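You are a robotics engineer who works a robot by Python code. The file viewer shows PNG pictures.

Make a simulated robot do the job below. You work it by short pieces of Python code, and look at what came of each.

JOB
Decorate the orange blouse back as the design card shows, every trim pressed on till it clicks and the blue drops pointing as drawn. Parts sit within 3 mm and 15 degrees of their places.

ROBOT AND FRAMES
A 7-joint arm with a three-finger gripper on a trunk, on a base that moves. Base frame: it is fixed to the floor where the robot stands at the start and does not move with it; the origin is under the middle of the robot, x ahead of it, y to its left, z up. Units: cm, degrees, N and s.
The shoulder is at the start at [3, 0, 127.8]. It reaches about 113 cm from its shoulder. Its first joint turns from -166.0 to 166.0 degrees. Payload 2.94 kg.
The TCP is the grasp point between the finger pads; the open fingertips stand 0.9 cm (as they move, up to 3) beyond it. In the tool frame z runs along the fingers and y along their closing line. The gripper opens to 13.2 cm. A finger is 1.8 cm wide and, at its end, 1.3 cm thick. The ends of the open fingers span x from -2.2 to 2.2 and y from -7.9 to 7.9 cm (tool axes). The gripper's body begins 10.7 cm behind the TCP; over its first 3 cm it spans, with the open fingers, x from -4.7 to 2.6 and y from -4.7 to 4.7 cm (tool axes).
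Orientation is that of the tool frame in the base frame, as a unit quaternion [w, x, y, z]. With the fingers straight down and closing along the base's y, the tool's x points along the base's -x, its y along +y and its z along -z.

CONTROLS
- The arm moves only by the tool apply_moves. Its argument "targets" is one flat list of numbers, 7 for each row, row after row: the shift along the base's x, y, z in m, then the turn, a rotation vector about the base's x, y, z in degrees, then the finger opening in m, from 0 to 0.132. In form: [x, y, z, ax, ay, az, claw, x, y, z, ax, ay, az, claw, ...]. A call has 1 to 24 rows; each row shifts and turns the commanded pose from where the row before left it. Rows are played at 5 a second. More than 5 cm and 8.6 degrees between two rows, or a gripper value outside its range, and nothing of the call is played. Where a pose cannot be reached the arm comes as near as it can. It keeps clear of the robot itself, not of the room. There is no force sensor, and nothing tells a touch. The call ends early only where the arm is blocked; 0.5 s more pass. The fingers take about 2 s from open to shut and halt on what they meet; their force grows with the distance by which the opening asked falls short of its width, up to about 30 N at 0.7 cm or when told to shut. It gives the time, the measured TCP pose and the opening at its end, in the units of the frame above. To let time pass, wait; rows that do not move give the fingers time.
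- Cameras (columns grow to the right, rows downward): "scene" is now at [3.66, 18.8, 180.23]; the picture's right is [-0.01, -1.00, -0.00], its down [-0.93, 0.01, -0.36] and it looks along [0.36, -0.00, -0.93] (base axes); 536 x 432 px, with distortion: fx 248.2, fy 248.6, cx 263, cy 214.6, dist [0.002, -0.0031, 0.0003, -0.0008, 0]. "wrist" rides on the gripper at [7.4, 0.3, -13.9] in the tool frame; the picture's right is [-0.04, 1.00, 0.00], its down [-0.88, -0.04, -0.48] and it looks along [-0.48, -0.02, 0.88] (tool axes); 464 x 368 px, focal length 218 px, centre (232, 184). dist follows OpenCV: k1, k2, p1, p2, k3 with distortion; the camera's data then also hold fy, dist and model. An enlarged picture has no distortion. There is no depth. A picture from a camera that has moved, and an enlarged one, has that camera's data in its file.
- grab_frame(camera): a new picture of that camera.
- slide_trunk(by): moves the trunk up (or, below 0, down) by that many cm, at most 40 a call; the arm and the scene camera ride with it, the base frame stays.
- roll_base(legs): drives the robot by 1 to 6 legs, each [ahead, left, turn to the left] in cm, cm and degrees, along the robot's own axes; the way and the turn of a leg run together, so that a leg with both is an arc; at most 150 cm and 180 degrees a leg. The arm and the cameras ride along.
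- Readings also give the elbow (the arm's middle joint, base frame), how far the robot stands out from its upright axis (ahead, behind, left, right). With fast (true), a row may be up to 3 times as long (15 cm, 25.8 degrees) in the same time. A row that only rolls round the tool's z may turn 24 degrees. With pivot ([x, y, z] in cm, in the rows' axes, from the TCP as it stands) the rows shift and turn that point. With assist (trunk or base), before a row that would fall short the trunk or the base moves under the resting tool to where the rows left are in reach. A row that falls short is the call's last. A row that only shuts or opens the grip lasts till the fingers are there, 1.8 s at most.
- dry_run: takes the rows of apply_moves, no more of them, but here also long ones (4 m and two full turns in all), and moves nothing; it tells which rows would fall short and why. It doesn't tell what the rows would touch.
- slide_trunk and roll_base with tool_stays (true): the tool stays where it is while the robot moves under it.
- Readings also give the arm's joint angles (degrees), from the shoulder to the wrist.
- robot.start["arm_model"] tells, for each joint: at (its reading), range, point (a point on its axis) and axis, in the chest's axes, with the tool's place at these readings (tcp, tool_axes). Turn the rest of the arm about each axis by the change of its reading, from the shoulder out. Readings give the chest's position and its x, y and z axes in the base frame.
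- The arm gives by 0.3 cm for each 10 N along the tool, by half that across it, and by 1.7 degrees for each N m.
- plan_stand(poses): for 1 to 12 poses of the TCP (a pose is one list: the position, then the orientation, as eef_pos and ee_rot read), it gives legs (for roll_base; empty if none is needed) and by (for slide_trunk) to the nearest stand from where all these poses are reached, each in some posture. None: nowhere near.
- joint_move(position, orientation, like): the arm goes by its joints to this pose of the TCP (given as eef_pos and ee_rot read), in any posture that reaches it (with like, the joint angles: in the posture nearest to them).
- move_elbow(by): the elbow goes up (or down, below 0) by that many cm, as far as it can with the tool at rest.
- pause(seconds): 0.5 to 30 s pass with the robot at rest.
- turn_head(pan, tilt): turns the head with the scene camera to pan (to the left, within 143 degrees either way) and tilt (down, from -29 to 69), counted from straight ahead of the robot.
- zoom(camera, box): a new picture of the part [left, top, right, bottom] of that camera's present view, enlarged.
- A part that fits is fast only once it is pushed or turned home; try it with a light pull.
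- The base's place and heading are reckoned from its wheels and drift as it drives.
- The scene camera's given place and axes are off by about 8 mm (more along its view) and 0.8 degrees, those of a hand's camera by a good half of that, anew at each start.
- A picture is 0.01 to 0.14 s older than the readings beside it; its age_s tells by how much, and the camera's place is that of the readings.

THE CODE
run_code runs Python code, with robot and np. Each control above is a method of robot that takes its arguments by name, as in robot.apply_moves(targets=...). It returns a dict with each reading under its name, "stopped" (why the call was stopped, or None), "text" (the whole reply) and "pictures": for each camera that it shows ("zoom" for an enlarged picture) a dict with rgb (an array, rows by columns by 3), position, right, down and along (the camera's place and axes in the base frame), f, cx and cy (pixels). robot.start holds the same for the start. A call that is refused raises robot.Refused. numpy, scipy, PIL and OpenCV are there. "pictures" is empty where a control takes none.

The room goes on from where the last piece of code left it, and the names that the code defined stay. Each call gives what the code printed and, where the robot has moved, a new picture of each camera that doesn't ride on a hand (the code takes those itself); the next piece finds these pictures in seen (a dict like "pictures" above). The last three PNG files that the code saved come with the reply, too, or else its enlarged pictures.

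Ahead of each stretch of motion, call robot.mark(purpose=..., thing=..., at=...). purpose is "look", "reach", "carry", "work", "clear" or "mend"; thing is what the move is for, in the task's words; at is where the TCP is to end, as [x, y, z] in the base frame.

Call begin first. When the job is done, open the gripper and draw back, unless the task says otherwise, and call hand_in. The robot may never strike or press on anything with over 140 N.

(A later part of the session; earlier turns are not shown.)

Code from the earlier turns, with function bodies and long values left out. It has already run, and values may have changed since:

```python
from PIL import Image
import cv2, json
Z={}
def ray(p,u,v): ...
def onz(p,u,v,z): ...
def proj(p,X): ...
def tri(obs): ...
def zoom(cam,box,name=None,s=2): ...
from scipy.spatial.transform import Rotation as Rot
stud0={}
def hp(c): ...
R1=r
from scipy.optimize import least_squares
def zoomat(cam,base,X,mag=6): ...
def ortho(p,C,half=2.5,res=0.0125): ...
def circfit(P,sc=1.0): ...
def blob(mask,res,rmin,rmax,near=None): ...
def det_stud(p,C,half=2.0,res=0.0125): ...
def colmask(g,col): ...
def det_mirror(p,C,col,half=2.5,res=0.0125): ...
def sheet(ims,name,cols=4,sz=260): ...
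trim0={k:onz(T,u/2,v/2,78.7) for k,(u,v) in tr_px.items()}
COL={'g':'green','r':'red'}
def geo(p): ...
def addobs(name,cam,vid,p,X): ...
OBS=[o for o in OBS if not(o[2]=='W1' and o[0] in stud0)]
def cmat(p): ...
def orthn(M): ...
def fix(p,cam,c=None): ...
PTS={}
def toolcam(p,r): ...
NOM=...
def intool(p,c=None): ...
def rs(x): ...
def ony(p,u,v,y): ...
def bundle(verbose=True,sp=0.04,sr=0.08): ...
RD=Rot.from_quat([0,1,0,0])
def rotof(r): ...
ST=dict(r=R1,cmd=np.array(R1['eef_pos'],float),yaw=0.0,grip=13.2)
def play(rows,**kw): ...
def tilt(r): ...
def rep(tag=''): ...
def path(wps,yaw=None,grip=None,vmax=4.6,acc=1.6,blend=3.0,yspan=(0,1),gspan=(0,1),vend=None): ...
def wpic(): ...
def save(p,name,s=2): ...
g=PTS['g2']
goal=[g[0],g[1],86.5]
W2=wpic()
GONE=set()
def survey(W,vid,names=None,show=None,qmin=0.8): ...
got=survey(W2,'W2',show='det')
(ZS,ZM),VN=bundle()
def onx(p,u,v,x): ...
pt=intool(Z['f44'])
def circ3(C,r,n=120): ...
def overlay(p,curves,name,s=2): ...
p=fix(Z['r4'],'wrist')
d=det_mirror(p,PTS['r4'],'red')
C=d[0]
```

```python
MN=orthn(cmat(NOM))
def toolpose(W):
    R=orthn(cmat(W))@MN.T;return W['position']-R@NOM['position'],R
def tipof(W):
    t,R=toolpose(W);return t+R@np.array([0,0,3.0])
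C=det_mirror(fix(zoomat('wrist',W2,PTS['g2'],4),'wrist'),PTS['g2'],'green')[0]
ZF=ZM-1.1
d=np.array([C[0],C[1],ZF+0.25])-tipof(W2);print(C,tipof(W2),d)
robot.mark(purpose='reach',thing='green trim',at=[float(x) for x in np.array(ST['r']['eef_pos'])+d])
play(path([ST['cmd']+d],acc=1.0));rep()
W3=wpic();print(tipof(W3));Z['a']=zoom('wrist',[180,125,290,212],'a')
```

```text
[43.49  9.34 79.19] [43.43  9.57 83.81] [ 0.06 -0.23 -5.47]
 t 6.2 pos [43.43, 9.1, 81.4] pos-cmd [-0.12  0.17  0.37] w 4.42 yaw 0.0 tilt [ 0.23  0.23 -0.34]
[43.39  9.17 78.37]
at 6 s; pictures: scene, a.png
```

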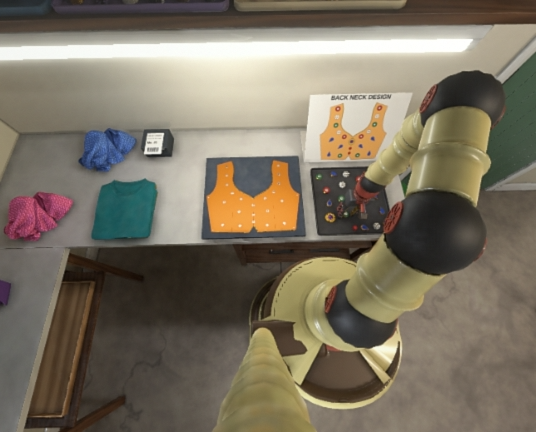

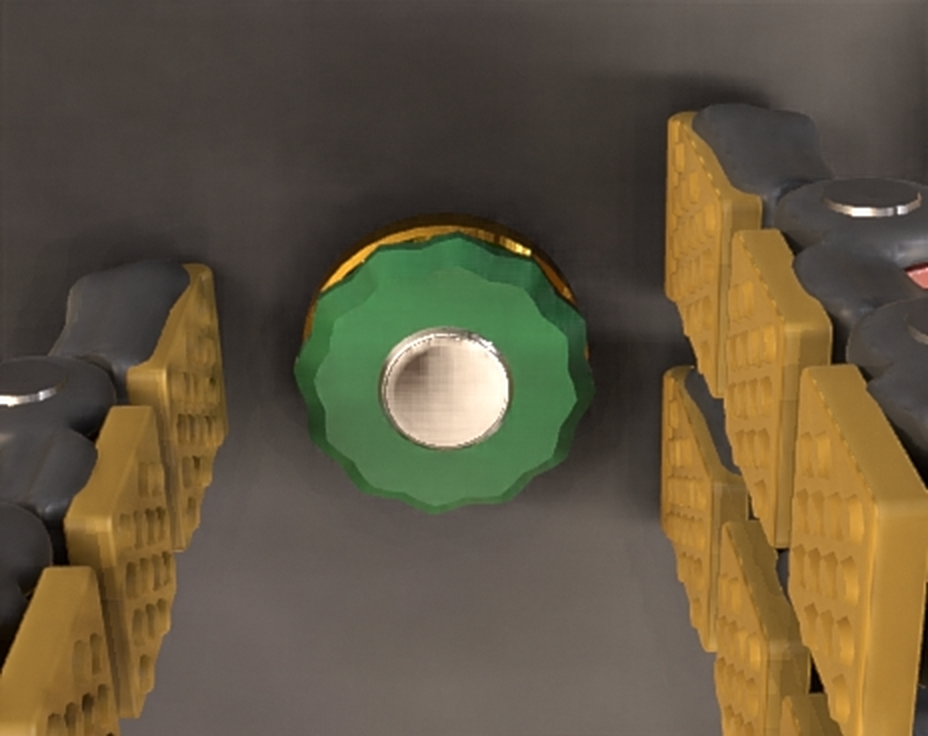

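```python
got=survey(W3,'W3');print({k:(v-PTS[k])[:2] for k,v in got.items()})
(ZS,ZM),VN=bundle();ZF=ZM-1.1
def grip(w):return play([[0,0,0,0,0,0,w]])
grip(1.8);rep()
W4=wpic();Z['a']=zoom('wrist',[180,125,290,212],'a');print(tipof(W4))
d=det_mirror(fix(Z['a'],'wrist'),PTS['g2'],'green');t,R=toolpose(W4);print(d[:3],R.T@(d[0]-t))
```

```text
{'g1': array([ 0.02, -0.08]), 'g2': array([ 0.02, -0.1 ]), 'g3': array([ 0.04, -0.1 ]), 'r1': array([ 0.04, -0.11]), 'r4': array([ 0.01, -0.1 ])}
cal [[-0.17  0.12  0.31  0.26  0.38  0.27]
 [-0.35  0.36 -0.01  0.52  0.09  0.02]] 
sd [0.06 0.05 0.11 0.08 0.12 0.18 0.23 0.24 0.23 0.12 0.12 0.2 ] 
base [ 0.21 -0.39  0.11] z stud,mirror [79.97 79.23] [0.13 0.13] rms 0.0055 max 0.03 ('R3', 'scene', 'S1')
view noise rms [0.01 0.04 0.02 0.05 0.02 0.02]
 t 7.3 pos [43.47, 9.07, 81.36] pos-cmd [-0.08  0.14  0.33] w 2.79 yaw 0.0 tilt [ 0.11  0.11 -0.34]
[43.5   9.07 78.26]
(array([43.53,  9.09, 79.23]), np.float64(0.6385269873806733), np.float64(1.0)) [-0.03  0.02  2.03]
at 7 s; pictures: scene, a.png
```

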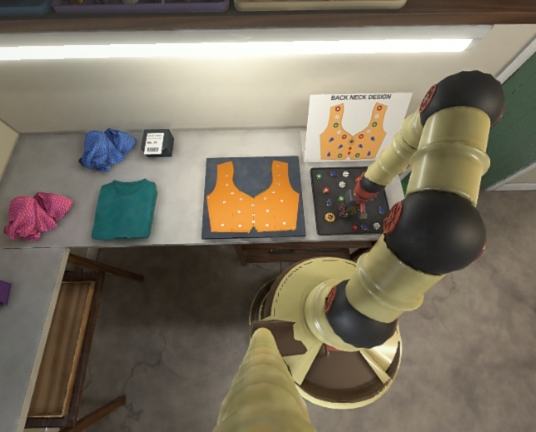

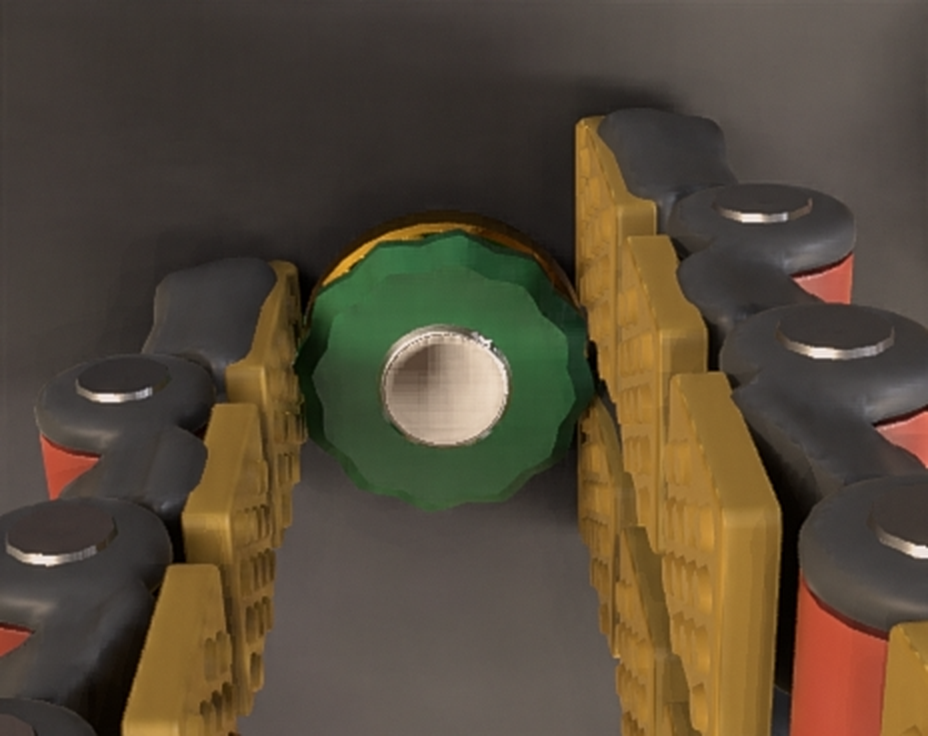

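```python
GONE.add('g2')
def off():return np.array(ST['r']['eef_pos'])-ST['cmd']
S=PTS['R9'];goal=np.array([S[0]+1.5,S[1],ZS+3.15+2.5])
robot.mark(purpose='carry',thing='green trim',at=[float(S[0]),float(S[1]),float(ZS+3.15)])
o=off();c=ST['cmd']
play(path([[c[0],c[1],87.0-o[2]],goal-o],blend=3.5));rep()
W5=wpic();save(W5,'w');Z['a']=zoom('wrist',[170,105,300,208],'a')
got=survey(W5,'W5',show='det');print({k:(v-PTS[k])[:2] for k,v in got.items()})
```

```text
t 10.4 pos [39.67, 44.02, 85.46] pos-cmd [-0.03  0.41  0.18] w 2.79 yaw 0.0 tilt [ 0.11  0.23 -0.23]
{'C3': array([-0.06, -0.3 ]), 'L7': array([-0.11, -0.35]), 'L8': array([-0.05, -0.4 ]), 'L9': array([-0.04, -0.35]), 'R4': array([-0.2 , -0.23]), 'R5': array([-0.17, -0.27]), 'R7': array([-0.11, -0.26]), 'R8': array([-0.05, -0.21]), 'r2': array([-0.14,  0.03])}
at 10 s; pictures: scene, w.png, a.png, det.png
```

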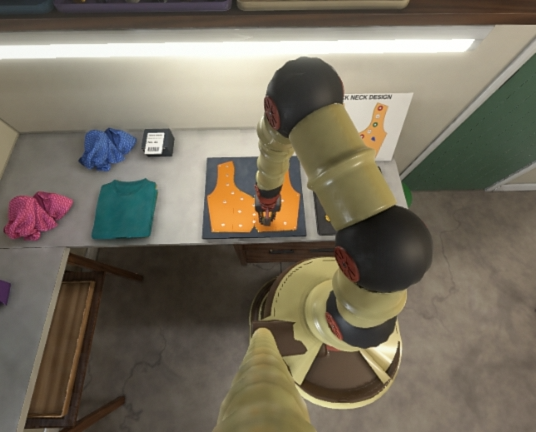

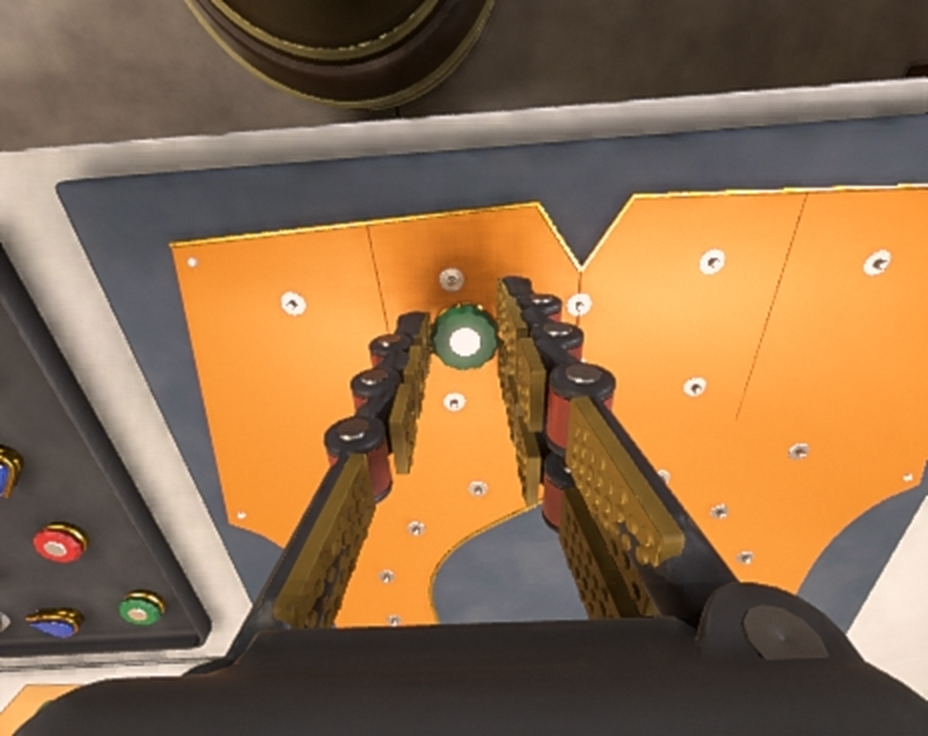

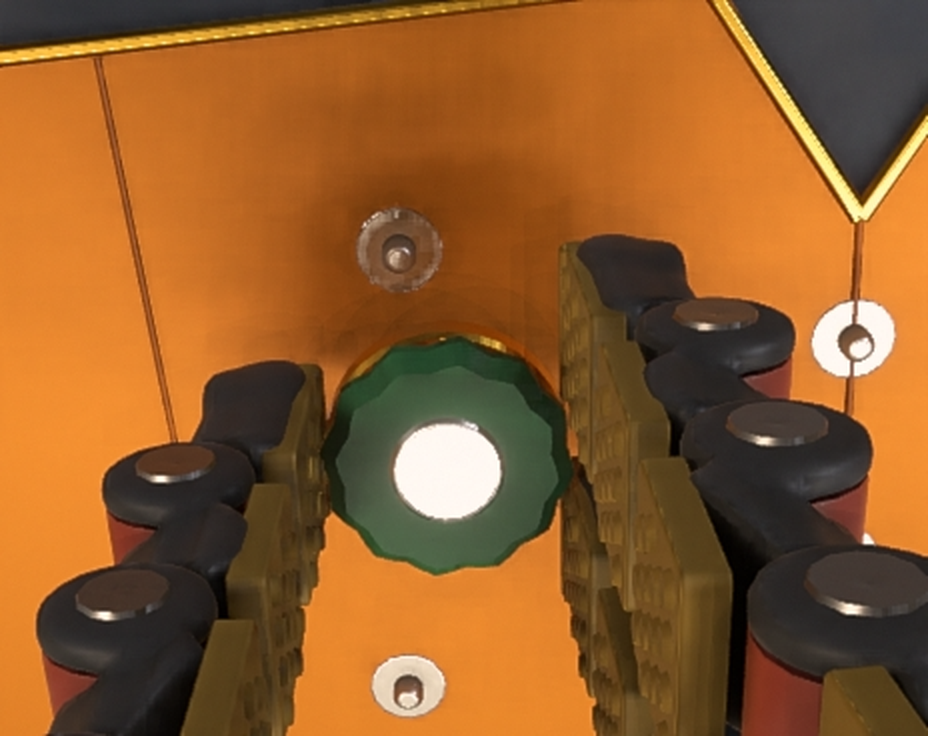

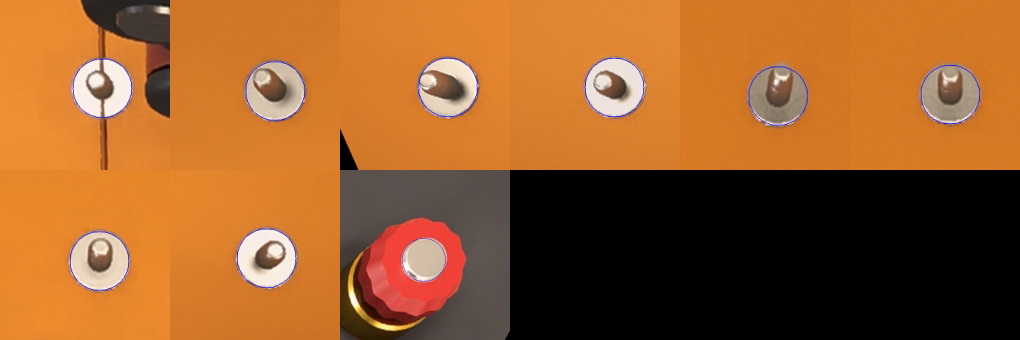

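```python
def edgecirc(p,C,r,band=0.12,res=0.008,n=90,it=3,fixr=False,arc=None):
    half=r+band+0.5;im,f=ortho(p,C,half,res);g=cv2.GaussianBlur(im.astype('f4'),(0,0),1.6)
    c=np.array([im.shape[1]/2-.5]*2);a=np.linspace(0,2*np.pi,n,endpoint=False);rr=r/res
    if arc is not None:a=np.radians(np.linspace(arc[0],arc[1],n))
    U=np.stack([-np.sin(a),-np.cos(a)],1)
    for i in range(it):
        b=band/res*(1 if i==0 else .6);t=np.arange(rr-b,rr+b,.5)
        Q=c+U[:,None,:]*t[None,:,None]
        pr=cv2.remap(g,Q[...,0].astype('f4'),Q[...,1].astype('f4'),cv2.INTER_LINEAR)
        gr=np.linalg.norm(np.gradient(pr,axis=1),axis=2);P=c+U*t[gr.argmax(1)][:,None]
        if fixr:
            s=least_squares(lambda x:np.linalg.norm(P-x,axis=1)-r/res,c,loss='cauchy',f_scale=1.5);c=s.x
        else:
            s=least_squares(lambda x:np.linalg.norm(P-x[:2],axis=1)-x[2],[*c,rr],loss='cauchy',f_scale=1.5);c=s.x[:2];rr=s.x[2]
    q=np.mean(np.abs(s.fun)<3);im=im.copy();cv2.circle(im,(int(round(c[0])),int(round(c[1]))),int(round(rr)),(0,0,255),1)
    return f(*c),rr*res,q,im
(ZS,ZM),VN=bundle()
def viewshift(got):
    return np.median([got[k]-PTS[k] for k in got if k in stud0],0)
def studs_now(W):
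    got={}
    for k in stud0:
        if k in GONE:continue
        X=PTS[k];u,v=proj(fix(W,'wrist'),X)
        if not(12<u<452 and 12<v<300) or np.linalg.norm(X[:2]-tipof(W)[:2])>14:continue
        p=fix(zoomat('wrist',W,X,5),'wrist');d=det_stud(p,X,half=1.5)
        if d and d[2]>.8 and .5<d[1]<.58 and np.linalg.norm(d[0]-X)<.6:got[k]=d[0]
    return got
got=studs_now(W5);print({k:(v-PTS[k])[:2] for k,v in got.items()});sh=viewshift(got)
p=fix(zoomat('wrist',W5,PTS['R9'],5),'wrist');e=edgecirc(p,PTS['R9']+sh,0.535);print(e[:3],PTS['R9']+sh)
pt=intool(zoom('wrist',[193,135,270,196]));m=det_mirror(pt,np.array([0,0,2.05]),'green');print(m[:3])
sheet([e[3],m[3]],'det',2,400)
t,R=toolpose(W5);print(t,t+R@(m[0]+[0,0,1.1]))
```

```text
cal [[-0.14  0.11  0.3   0.24  0.3   0.22]
 [-0.25  0.47  0.45  0.58  0.15 -0.02]] 
sd [0.05 0.05 0.11 0.07 0.07 0.08 0.15 0.2  0.17 0.11 0.09 0.09] 
base [ 0.22 -0.48  0.09] z stud,mirror [80.02 79.31] [0.12 0.11] rms 0.0059 max 0.027 ('R3', 'scene', 'S1')
view noise rms [0.   0.06 0.05 0.05 0.03 0.03]
{'L7': array([-0.08, -0.1 ]), 'L9': array([-0.04, -0.1 ]), 'C3': array([-0.04, -0.07]), 'R5': array([-0.11, -0.04]), 'R7': array([-0.07, -0.03]), 'R8': array([-0.03, -0.01])}
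(array([38.07, 43.49, 80.02]), np.float64(0.5317351390540604), np.float64(0.8111111111111111)) [38.04 43.46 80.02]
Traceback (most recent call last):
  File "code21", line 32, in <module>
    pt=intool(zoom('wrist',[193,135,270,196]));m=det_mirror(pt,np.array([0,0,2.05]),'green');print(m[:3])
                                                                                                   ~^^^^
TypeError: 'NoneType' object is not subscriptable
at 10 s; pictures: 139_zoom.png, 140_zoom.png, 141_zoom.png
```

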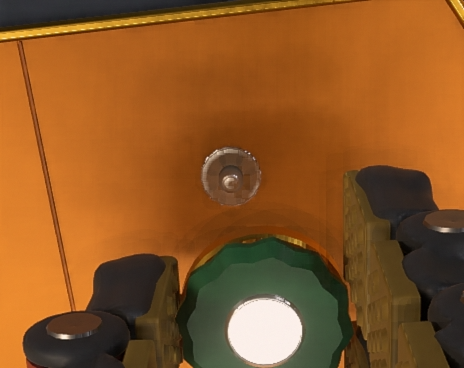

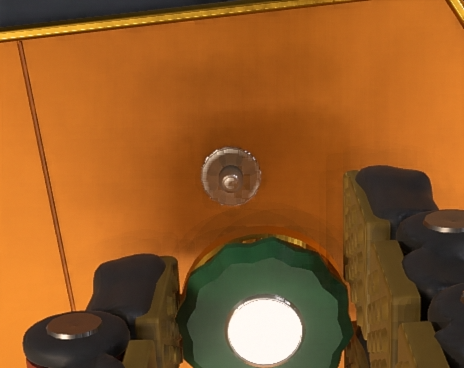

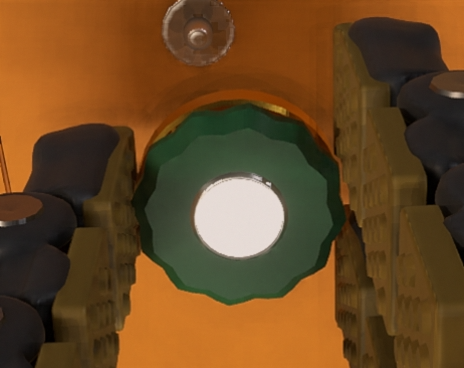

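```python
def locate(W,target=None,vid=None,show=None,rad=15):
    """tool pose (t,R) in the blouse's map, from the studs in view"""
    Wf=fix(W,'wrist');t,R=toolpose(W);cand=[]
    for k in stud0:
        if k in GONE:continue
        X=PTS[k];u,v=proj(Wf,X)
        if not(12<u<452 and 12<v<300) or np.linalg.norm(X[:2]-t[:2])>rad:continue
        p0=zoomat('wrist',W,X,5);p=fix(p0,'wrist');d=det_stud(p,X,half=1.5)
        ok=bool(d and d[2]>.7 and .49<d[1]<.59 and np.linalg.norm(d[0]-X)<.7)
        cand.append((k,p0,p,d[0] if ok else None))
    good=[c[3]-PTS[c[0]] for c in cand if c[3] is not None]
    sh=np.median(good,0) if good else np.zeros(3);obs=[];ims=[]
    for k,p0,p,x in cand:
        e=edgecirc(p,PTS[k]+sh if x is None else x,0.535,band=.12 if good else .2)
        if e[2]>(.7 if x is None else .62) and abs(e[1]-.535)<.03 and (not good or np.linalg.norm(e[0]-PTS[k]-sh)<.2):
            obs.append((k,p,e[0]));ims.append(e[3])
            if vid:OBS.append((k,'wrist',vid,geo(p0),*proj(p,e[0])))
    if show and ims:sheet(ims,show,6,170)
    if not obs:return t,R,dict(n=0,k=[],e=0,sh=np.zeros(6))
    O=Wf['position'];D=np.array([o[2]-O for o in obs]);X=np.array([PTS[o[0]] for o in obs]);piv=t
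    wt=np.array([0.008 if o[0]==target else 0.015 for o in obs])[:,None]
    def rs(x,raw=False):
        Q=Rot.from_rotvec(np.radians(x[3:]));O2=piv+x[:3]+Q.apply(O-piv);D2=Q.apply(D)
        e=(O2+D2*((ZS-O2[2])/D2[:,2])[:,None]-X)[:,:2]
        return e if raw else np.r_[(e/wt).ravel(),x[:3]/[.15,.15,.08],x[3:]/.1]
    s=least_squares(rs,np.zeros(6),loss='soft_l1',f_scale=2)
    return t+s.x[:3],Rot.from_rotvec(np.radians(s.x[3:])).as_matrix()@R,dict(n=len(obs),k=[o[0] for o in obs],e=round(float(np.abs(rs(s.x,True)).max()),3),sh=s.x)
def handpic():return intool(zoom('wrist',[186,132,279,206]))
OBS=[o for o in OBS if not(o[2]=='W5' and o[0] in stud0)]
t,R,info=locate(W5,'R9','W5','det',rad=25);print(t,info)
(ZS,ZM),VN=bundle();ZF=ZM-1.1
t,R,info=locate(W5,'R9');print(t,info)
pt=handpic();m=edgecirc(pt,np.array([0,0,2.05]),0.63,band=.2);print(m[:3])
Image.fromarray(m[3]).save('m.png')
print(t+R@(m[0]+[0,0,1.1]),PTS['R9'])
```

```text
[39.59 44.   85.45] {'n': 12, 'k': ['L4', 'L6', 'L7', 'L8', 'L9', 'C3', 'R3', 'R4', 'R5', 'R7', 'R8', 'R9'], 'e': 0.014, 'sh': array([ 0.  ,  0.03,  0.1 ,  0.03, -0.02,  0.02])}
cal [[-0.14  0.12  0.3   0.25  0.3   0.22]
 [-0.27  0.53  0.48  0.61  0.16 -0.01]] 
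sd [0.05 0.05 0.11 0.06 0.07 0.07 0.15 0.19 0.17 0.11 0.09 0.09] 
base [ 0.23 -0.49  0.1 ] z stud,mirror [80.03 79.31] [0.12 0.11] rms 0.0064 max 0.033 ('R3', 'scene', 'S1')
view noise rms [0.   0.06 0.05 0.05 0.03 0.02]
[39.59 44.01 85.44] {'n': 7, 'k': ['L7', 'L9', 'C3', 'R4', 'R5', 'R7', 'R8'], 'e': 0.004, 'sh': array([ 0.01,  0.04,  0.1 ,  0.01, -0.04, -0.02])}
(array([-0.05,  0.02,  2.05]), np.float64(0.5875679422831309), np.float64(0.9666666666666667))
[39.64 44.03 82.29] [38.1  43.53 80.03]
at 10 s; pictures: det.png, m.png
```

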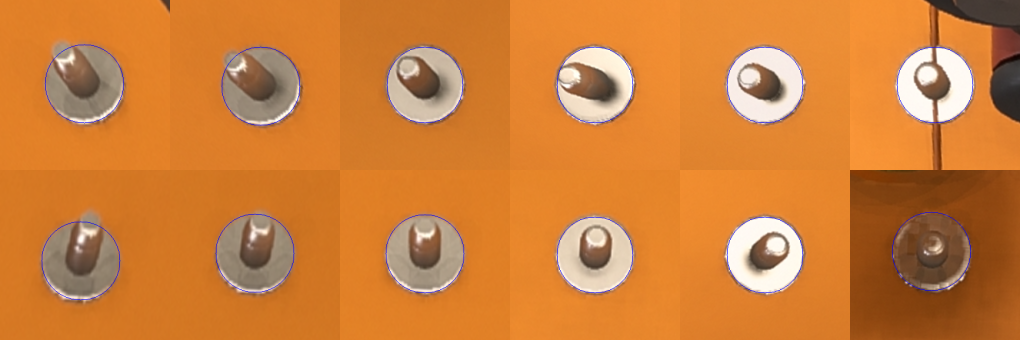

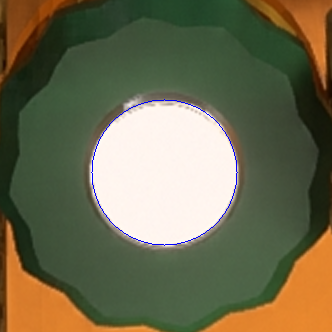

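```python
HB=m[0]+[0,0,1.1]
d=PTS['R9']+[0,0,0.75]-(t+R@HB);print(d)
c=ST['cmd'];play(path([c+d],acc=0.8));rep()
W6=wpic();t,R,info=locate(W6,vid='W6');print(t,info);print('bottom-stud',t+R@HB-PTS['R9'])
Z['a']=zoom('wrist',[170,105,300,208],'a')
```

```text
[-1.54 -0.5  -1.52]
 t 11.3 pos [37.85, 43.46, 84.01] pos-cmd [-0.31  0.35  0.24] w 2.79 yaw 0.0 tilt [ 0.    0.11 -0.11]
[37.99 43.44 84.01] {'n': 6, 'k': ['L7', 'L9', 'C3', 'R5', 'R7', 'R8'], 'e': 0.007, 'sh': array([0.09, 0.02, 0.08, 0.05, 0.01, 0.03])}
bottom-stud [-0.07 -0.07  0.84]
at 11 s; pictures: scene, a.png
```

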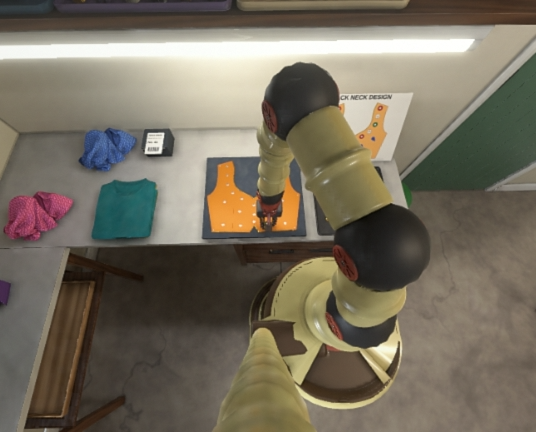

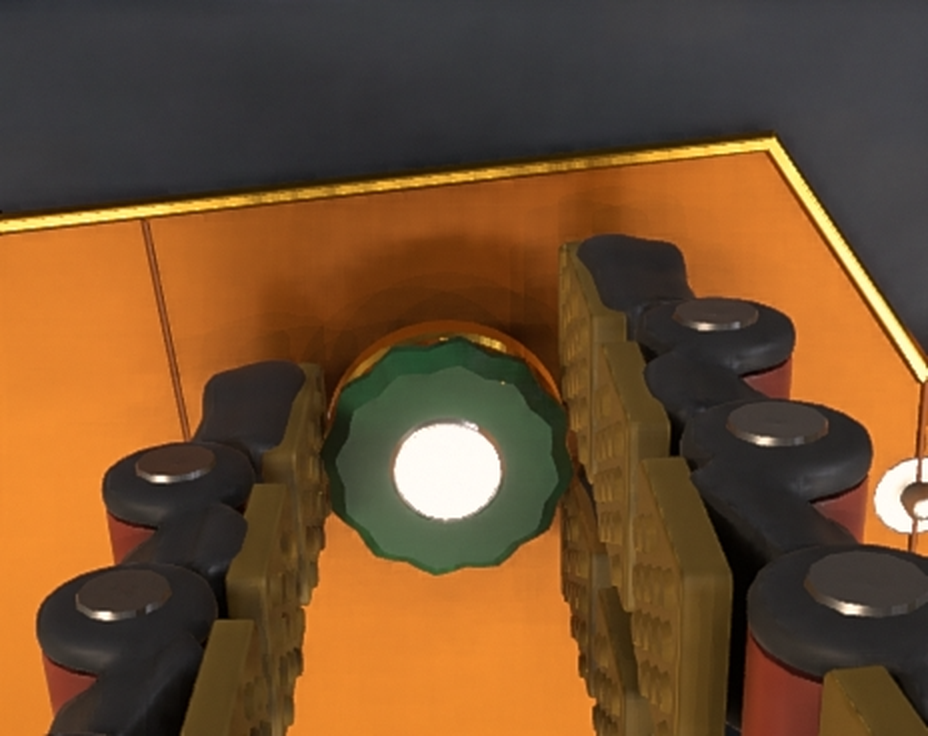

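```python
def state(k,HBv=None,mir=True):
    W=wpic();t,R,info=locate(W)
    b=t+R@HB-PTS[k];s=''
    if mir:
        m=edgecirc(handpic(),np.array([0,0,HB[2]-1.1]),0.6,band=.2);s=f'mirror {m[0][:2].round(3).tolist()} r {m[1]:.3f}'
    print('cmd',ST['cmd'],'read',ST['r']['eef_pos'],'vis t',t.round(3).tolist(),'bottom-stud',b.round(3).tolist(),'w',ST['r']['gripper_width'],'n',info['n'],s)
    return b
robot.mark(purpose='work',thing='green trim',at=[38.05,43.5,83.15])
play([[.07,.07,-.25,0,0,0,1.8],[0,0,-.25,0,0,0,1.8]]);state('R9')
play([[0,0,-.3,0,0,0,1.8]]);state('R9')
play([[0,0,-.3,0,0,0,1.8]]);state('R9')
Z['a']=zoom('wrist',[170,105,300,208],'a')
```

```text
cmd [38.23 43.18 83.27] read [37.98, 43.53, 83.49] vis t [38.107, 43.471, 83.48] bottom-stud [0.05, -0.038, 0.305] w 2.79 n 6 mirror [-0.053, 0.017] r 0.587
cmd [38.23 43.18 82.97] read [38.0, 43.32, 83.16] vis t [38.102, 43.462, 83.229] bottom-stud [0.044, -0.048, 0.054] w 2.79 n 6 mirror [-0.054, 0.016] r 0.589
cmd [38.23 43.18 82.67] read [38.04, 43.43, 83.27] vis t [38.069, 43.502, 83.129] bottom-stud [0.016, -0.005, -0.046] w 2.79 n 6 mirror [-0.053, 0.017] r 0.588
at 13 s; pictures: scene, a.png
```

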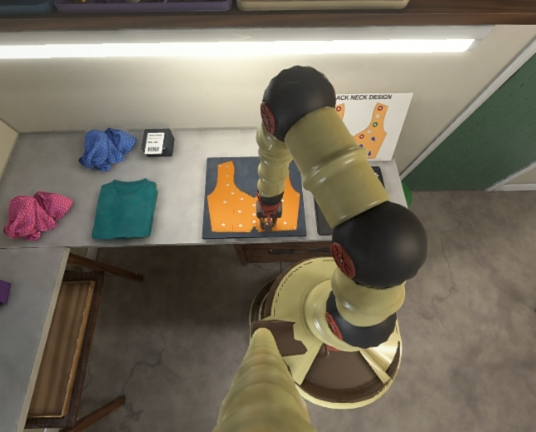

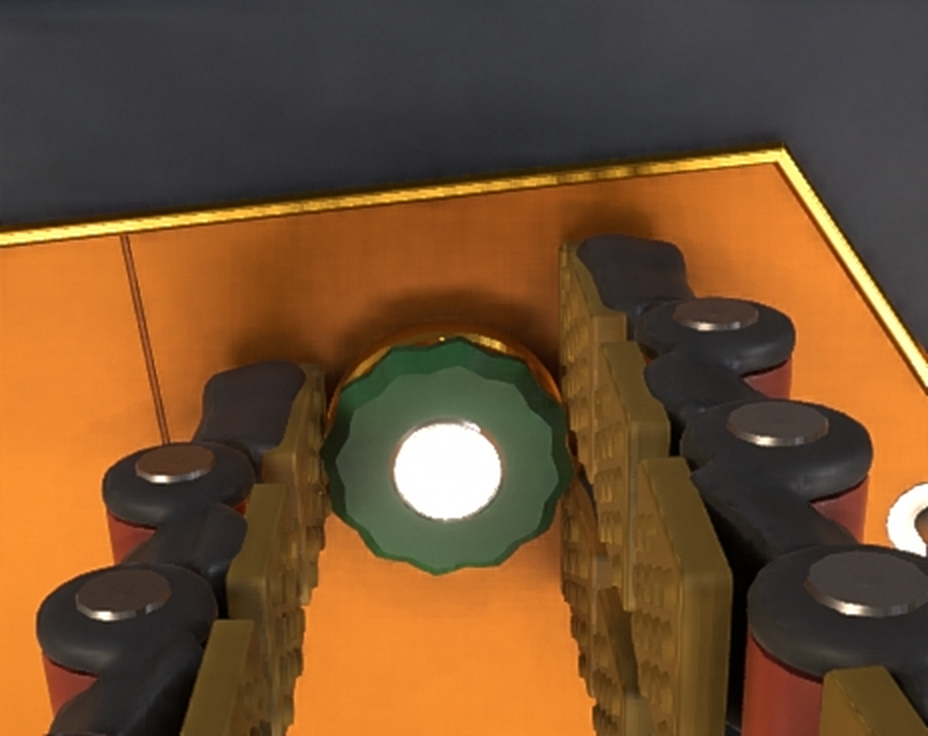

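```python
play([[0,0,-.4,0,0,0,1.8]]);state('R9')
Z['a']=zoom('wrist',[170,105,300,208],'a')
```

```text
cmd [38.23 43.18 82.27] read [38.04, 43.43, 83.27] vis t [38.073, 43.501, 83.127] bottom-stud [0.016, -0.005, -0.048] w 2.79 n 6 mirror [-0.052, 0.018] r 0.588
at 13 s; pictures: scene, a.png
```

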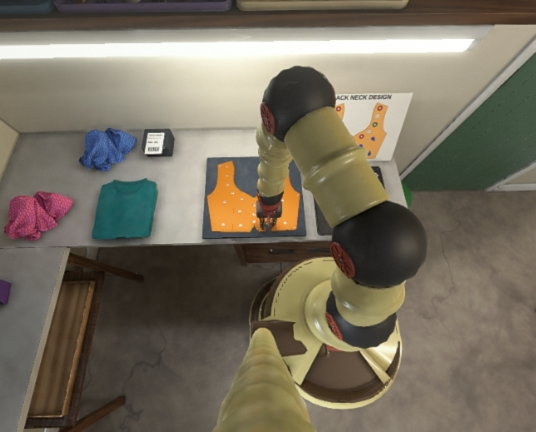

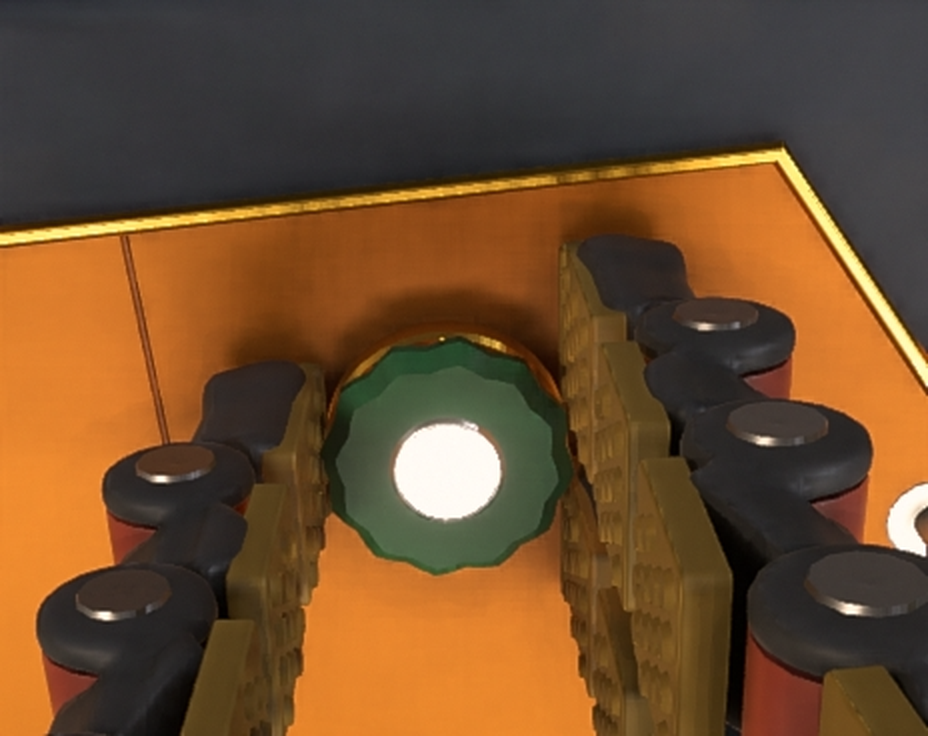

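```python
play([[0,0,.4,0,0,0,1.8],[0,0,.38,0,0,0,1.8]]);state('R9')
Z['a']=zoom('wrist',[170,105,300,208],'a')
```

```text
cmd [38.23 43.18 83.05] read [38.04, 43.43, 83.27] vis t [38.074, 43.505, 83.138] bottom-stud [0.012, -0.003, -0.037] w 2.79 n 6 mirror [-0.054, 0.018] r 0.590
at 14 s; pictures: scene, a.png
```

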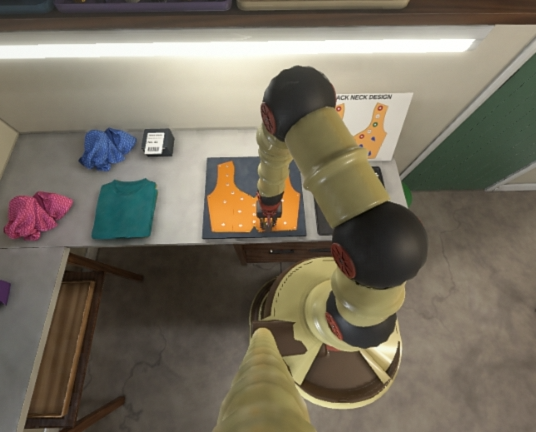

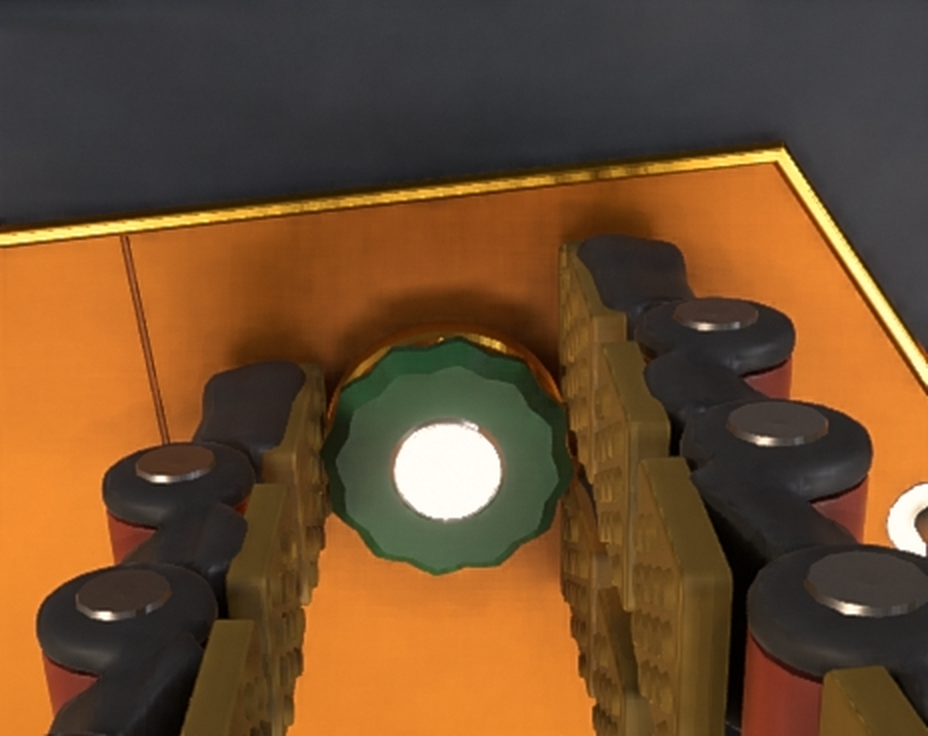

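```python
play([[0,0,.12,0,0,0,1.8]]);state('R9')
Z['a']=zoom('wrist',[170,105,300,208],'a')
```

```text
cmd [38.23 43.18 83.17] read [38.07, 43.58, 83.43] vis t [38.114, 43.509, 83.363] bottom-stud [0.06, 0.004, 0.188] w 2.79 n 6 mirror [-0.052, 0.018] r 0.589
at 14 s; pictures: scene, a.png
```

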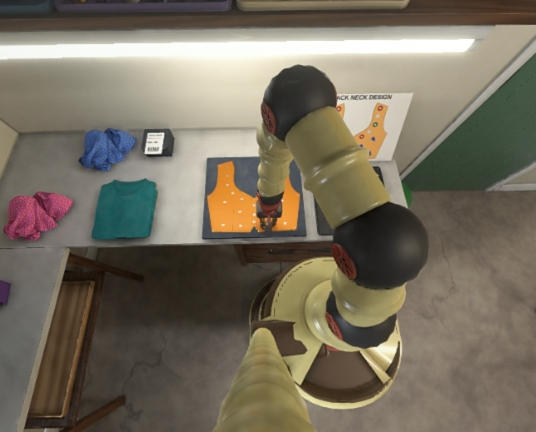

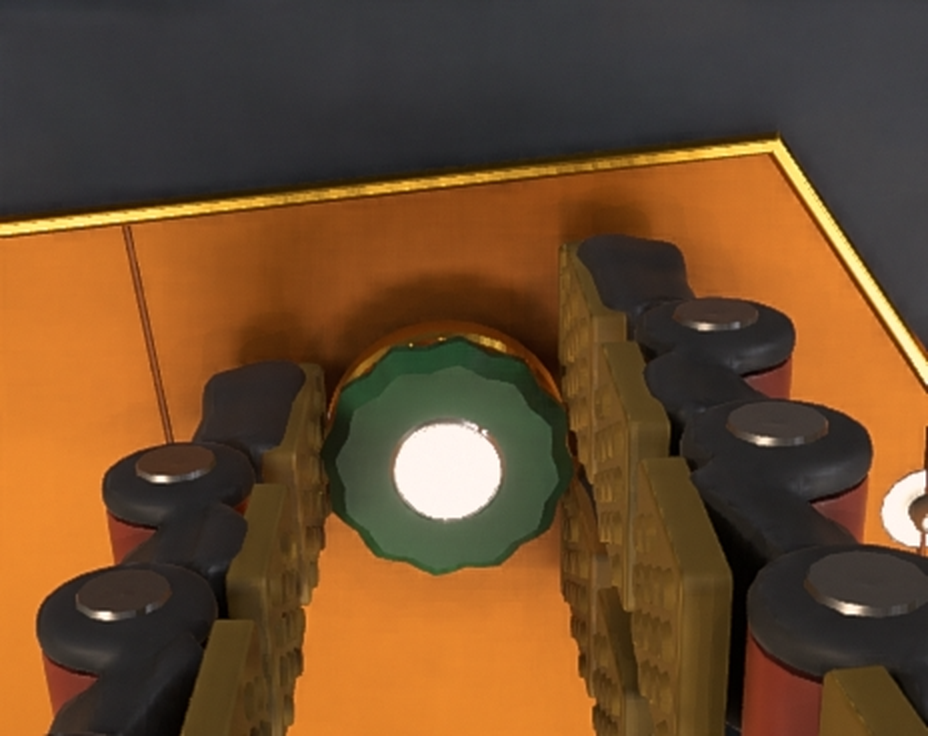

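```python
robot.mark(purpose='mend',thing='green trim',at=[38.05,43.5,83.15])
play([[0,0,.35,0,0,0,1.8],[0,0,.3,0,0,0,1.8]]);b=state('R9')
play([[-b[0],-b[1],-.4,0,0,0,1.8],[0,0,-.55,0,0,0,1.8],[0,0,-.45,0,0,0,1.8]]);state('R9')
robot.mark(purpose='work',thing='green trim',at=[38.05,43.5,83.15])
dz=83.03-ST['cmd'][2]
play([[0,0,dz*.65,0,0,0,1.8],[0,0,dz*.35,0,0,0,1.8]]);state('R9')
Z['a']=zoom('wrist',[170,105,300,208],'a')
```

```text
cmd [38.23 43.18 83.82] read [38.06, 43.49, 83.92] vis t [38.096, 43.452, 83.976] bottom-stud [0.039, -0.052, 0.801] w 2.79 n 6 mirror [-0.053, 0.017] r 0.591
cmd [38.19 43.23 82.42] read [37.99, 43.44, 83.16] vis t [38.07, 43.51, 83.114] bottom-stud [0.017, 0.002, -0.061] w 2.79 n 6 mirror [-0.056, 0.017] r 0.592
cmd [38.19 43.23 83.03] read [37.99, 43.44, 83.16] vis t [38.071, 43.512, 83.117] bottom-stud [0.015, 0.001, -0.058] w 2.79 n 6 mirror [-0.054, 0.019] r 0.591
at 17 s; pictures: scene, a.png
```

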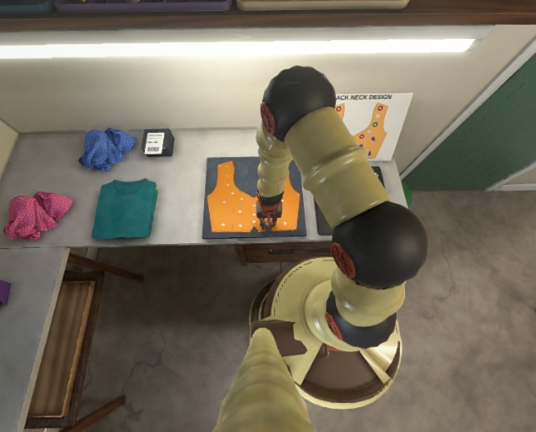

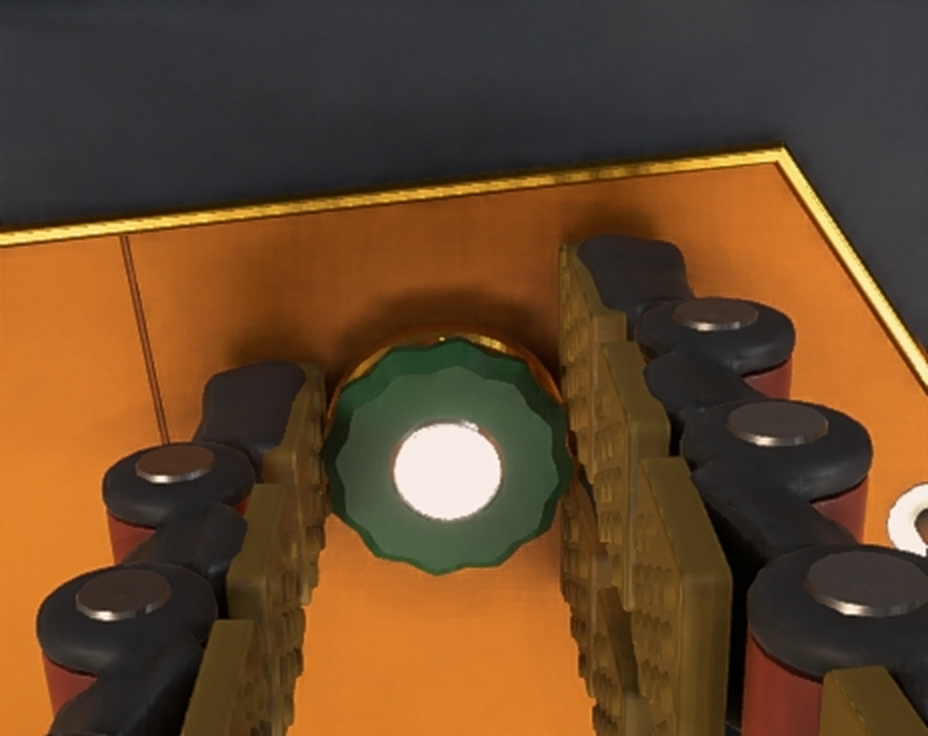

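```python
robot.mark(purpose='clear',thing='green trim',at=[38.05,43.5,83.2])
grip(3.9);GONE.add('R9');state('R9')
PLACED={'R9':'g2'}
def prof(p,A,B,z,n=400):
    X=np.array([np.r_[np.array(A)+(np.array(B)-A)*t,z] for t in np.linspace(0,1,n)]);return X
ims=[]
for p,cam,C in((Z['rimC'],'wrist',(36,5)),(Z['w1t'],'wrist',(36,5)),(Z['t2'],'scene',(36,5)),(Z['rimA'],'wrist',(41,-8.5)),(Z['w1t'],'wrist',(41,-8.5)),(Z['t2'],'scene',(41,-8.5))):
    im,f=ortho(fix(p,cam),np.array([*C,ZF]),4,0.02);im=np.clip(255*(im/255.)**.55,0,255).astype('u1')
    for i in range(0,400,50):cv2.line(im,(i,0),(i,12),(255,0,0));cv2.line(im,(0,i),(12,i),(255,0,0))
    ims.append(im);print(fix(p,cam)['position'])
sheet(ims,'rim',3,400);print(ZF)
```

```text
cmd [38.19 43.23 83.03] read [37.99, 43.43, 83.2] vis t [38.075, 43.487, 83.157] bottom-stud [0.016, -0.023, -0.018] w 3.88 n 5 mirror [-0.034, 0.031] r 0.590
[ 36.26   9.71 100.55]
[ 40.04   1.42 121.36]
[  3.3   45.52 179.63]
[ 36.26   9.71 100.55]
[ 40.04   1.42 121.36]
[  3.3   45.52 179.63]
78.20703701068383
at 18 s; pictures: scene, rim.png
```

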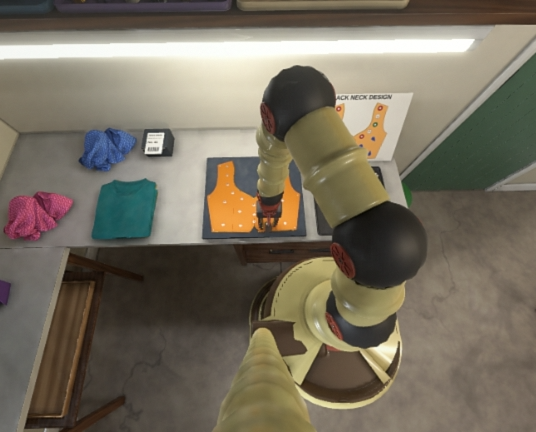

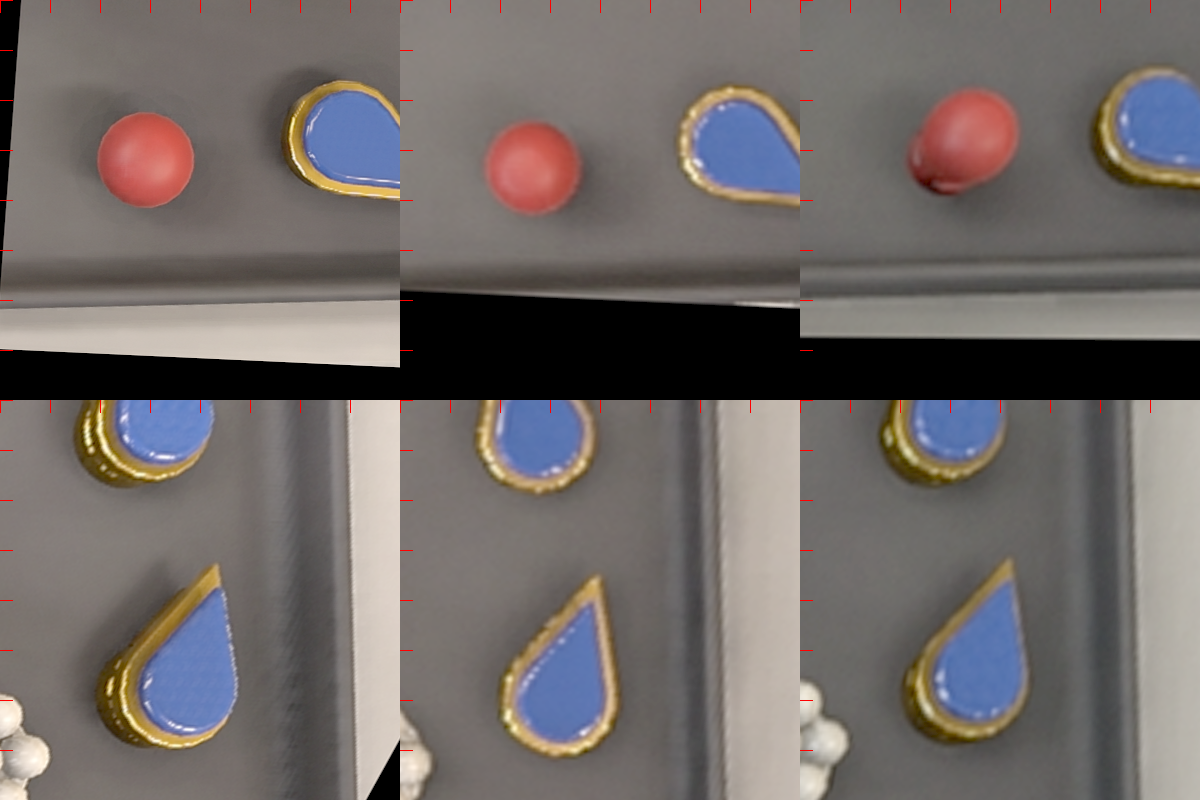

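```python
# first estimate of all trims from the W1 mosaic (px of tray_ortho at z=78.77, old calibration) refined later at each hover
pW=fix(Z['w1t'],'wrist');pS=fix(Z['t2'],'scene')
t2px={'p1':(822,738),'p2':(411,244),'p4':(456,119),'b1':(558,761),'b2':(653,319),'m':(266,635),'dA':(922,703),'dB':(884,570),'dC':(660,752),'dD':(785,369),'dE':(252,476),'dF':(294,118)}
HT={'p':1.0,'b':1.3,'m':1.0,'d':0.9,'g':1.1,'r':1.1}
TR={k:PTS[k][:2].copy() for k in PTS if k not in stud0}
for k,(u,v) in t2px.items():TR[k]=onz(pS,u/2,v/2,ZF+HT[k[0]])[:2]
TR['p3']=TR['r4']+(trim0['p3']-trim0['r4'])[:2]
TH={'dA':-9,'dB':15,'dC':-115,'dD':-146,'dE':-10,'dF':-112}
RAD={'g':1.45,'r':1.45,'p':1.35,'b':0.92,'m':2.15,'d':1.12}
def outline(k,c,th=0):
    a=np.linspace(0,2*np.pi,48,endpoint=False);P=np.stack([np.cos(a),np.sin(a)],1)*RAD[k[0]]
    if k[0]=='d':
        ts=np.linspace(0,1,10)[:,None];tp=np.array([2.72,0])
        P=np.vstack([P,tp*ts+(1-ts)*np.array([.46,1.02]),tp*ts+(1-ts)*np.array([.46,-1.02])])
        P=P@Rot.from_euler('z',th,degrees=True).as_matrix()[:2,:2].T
    return P+np.array(c)[:2]
def rectd(P,x0,x1,y0,y1):
    dx=np.maximum(x0-P[:,0],P[:,0]-x1);dy=np.maximum(y0-P[:,1],P[:,1]-y1)
    return np.where((dx<0)&(dy<0),np.maximum(dx,dy),np.hypot(np.maximum(dx,0),np.maximum(dy,0))).min()
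def clear(c,yaw,w,obst,w0=None):
    Rz=Rot.from_euler('z',yaw,degrees=True).as_matrix()[:2,:2];w0=w if w0 is None else w0;out=[]
    for n,P in obst.items():
        Q=(P-np.array(c)[:2])@Rz
        out.append((round(float(min(rectd(Q,-2.2,2.2,w0/2,w/2+1.3),rectd(Q,-.9,.9,-w/2-1.3,-w0/2))),2),n))
    return min(out) if out else (9,'')
RIM=np.array([[34.55,-10.1],[65.7,-9.5],[65.1,21.6],[33.95,21.0]])
def trayobst(skip):
    o={k:outline(k,TR[k],TH.get(k,0)) for k in TR if k not in GONE and k!=skip}
    o['rim']=np.vstack([RIM[i]+(RIM[(i+1)%4]-RIM[i])*np.linspace(0,1,300)[:,None] for i in range(4)]);return o
DTH={'L6':136.3,'L7':136.3,'L8':1.3,'R8':1.3,'R6':-133.7,'R7':-133.7}
def blouseobst():return {s:outline(k,PTS[s],DTH.get(s,0)) for s,k in PLACED.items()}
im,f=ortho(pW,np.array([49.5,6,ZF+.8]),18,0.036)
for n,P in trayobst('').items():
    for x,y in P:cv2.circle(im,(int((24-y)/.036),int((67.5-x)/.036)),1,(0,255,255),-1)
Image.fromarray(im).save('tray_ortho.png')
for k in TR:
    if k[0]!='d' and k not in GONE:
        w=2*RAD[k[0]];print(k,TR[k],[(y,clear(TR[k],y,w+1.0,trayobst(k),w)) for y in(-45,-20,0,20,45)])
```

```text
g1 [43.51  1.53] [(-45, (2.97, 'dC')), (-20, (3.14, 'p1')), (0, (2.97, 'dC')), (20, (2.28, 'dC')), (45, (1.26, 'dC'))]
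g3 [50.77 10.09] [(-45, (1.52, 'dE')), (-20, (1.12, 'dE')), (0, (1.37, 'dE')), (20, (1.63, 'dE')), (45, (1.14, 'dE'))]
g4 [62.13 19.  ] [(-45, (-0.89, 'rim')), (-20, (-0.88, 'rim')), (0, (-0.74, 'rim')), (20, (-0.88, 'rim')), (45, (-0.89, 'rim'))]
r1 [53.98  3.76] [(-45, (1.17, 'b2')), (-20, (-0.06, 'b2')), (0, (-0.42, 'b2')), (20, (-0.4, 'b2')), (45, (0.48, 'b2'))]
r2 [54.99 16.42] [(-45, (1.15, 'rim')), (-20, (1.17, 'rim')), (0, (1.7, 'rim')), (20, (1.2, 'rim')), (45, (1.12, 'rim'))]
r3 [60.52  0.65] [(-45, (1.11, 'rim')), (-20, (1.64, 'p4')), (0, (1.09, 'p4')), (20, (1.29, 'p4')), (45, (1.67, 'b2'))]
r4 [57.6  -5.38] [(-45, (0.9, 'p3')), (-20, (0.92, 'rim')), (0, (1.01, 'rim')), (20, (0.91, 'rim')), (45, (0.13, 'dD'))]
p1 [37.74 -3.58] [(-45, (0.42, 'rim')), (-20, (0.2, 'dC')), (0, (-0.16, 'dA')), (20, (-0.14, 'dA')), (45, (-0.31, 'rim'))]
p2 [57.91  8.69] [(-45, (1.08, 'dF')), (-20, (1.47, 'dF')), (0, (2.07, 'r1')), (20, (2.25, 'p4')), (45, (1.44, 'p4'))]
p4 [63.43  6.24] [(-45, (-0.89, 'rim')), (-20, (-0.86, 'rim')), (0, (-0.28, 'rim')), (20, (0.1, 'rim')), (45, (-0.61, 'rim'))]
b1 [36.83  6.16] [(-45, (0.01, 'rim')), (-20, (0.02, 'dC')), (0, (0.03, 'dC')), (20, (-0.29, 'rim')), (45, (-0.61, 'rim'))]
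b2 [54.47  0.02] [(-45, (-0.61, 'r1')), (-20, (-0.77, 'r1')), (0, (-0.43, 'r1')), (20, (-0.49, 'r1')), (45, (-0.79, 'r1'))]
m [41.84 15.99] [(-45, (0.84, 'rim')), (-20, (0.68, 'rim')), (0, (1.17, 'rim')), (20, (0.71, 'rim')), (45, (0.79, 'rim'))]
p3 [62.26 -7.01] [(-45, (-0.26, 'rim')), (-20, (-0.53, 'rim')), (0, (-0.6, 'rim')), (20, (-0.55, 'rim')), (45, (-0.22, 'rim'))]
at 18 s; pictures: tray_ortho.png
```

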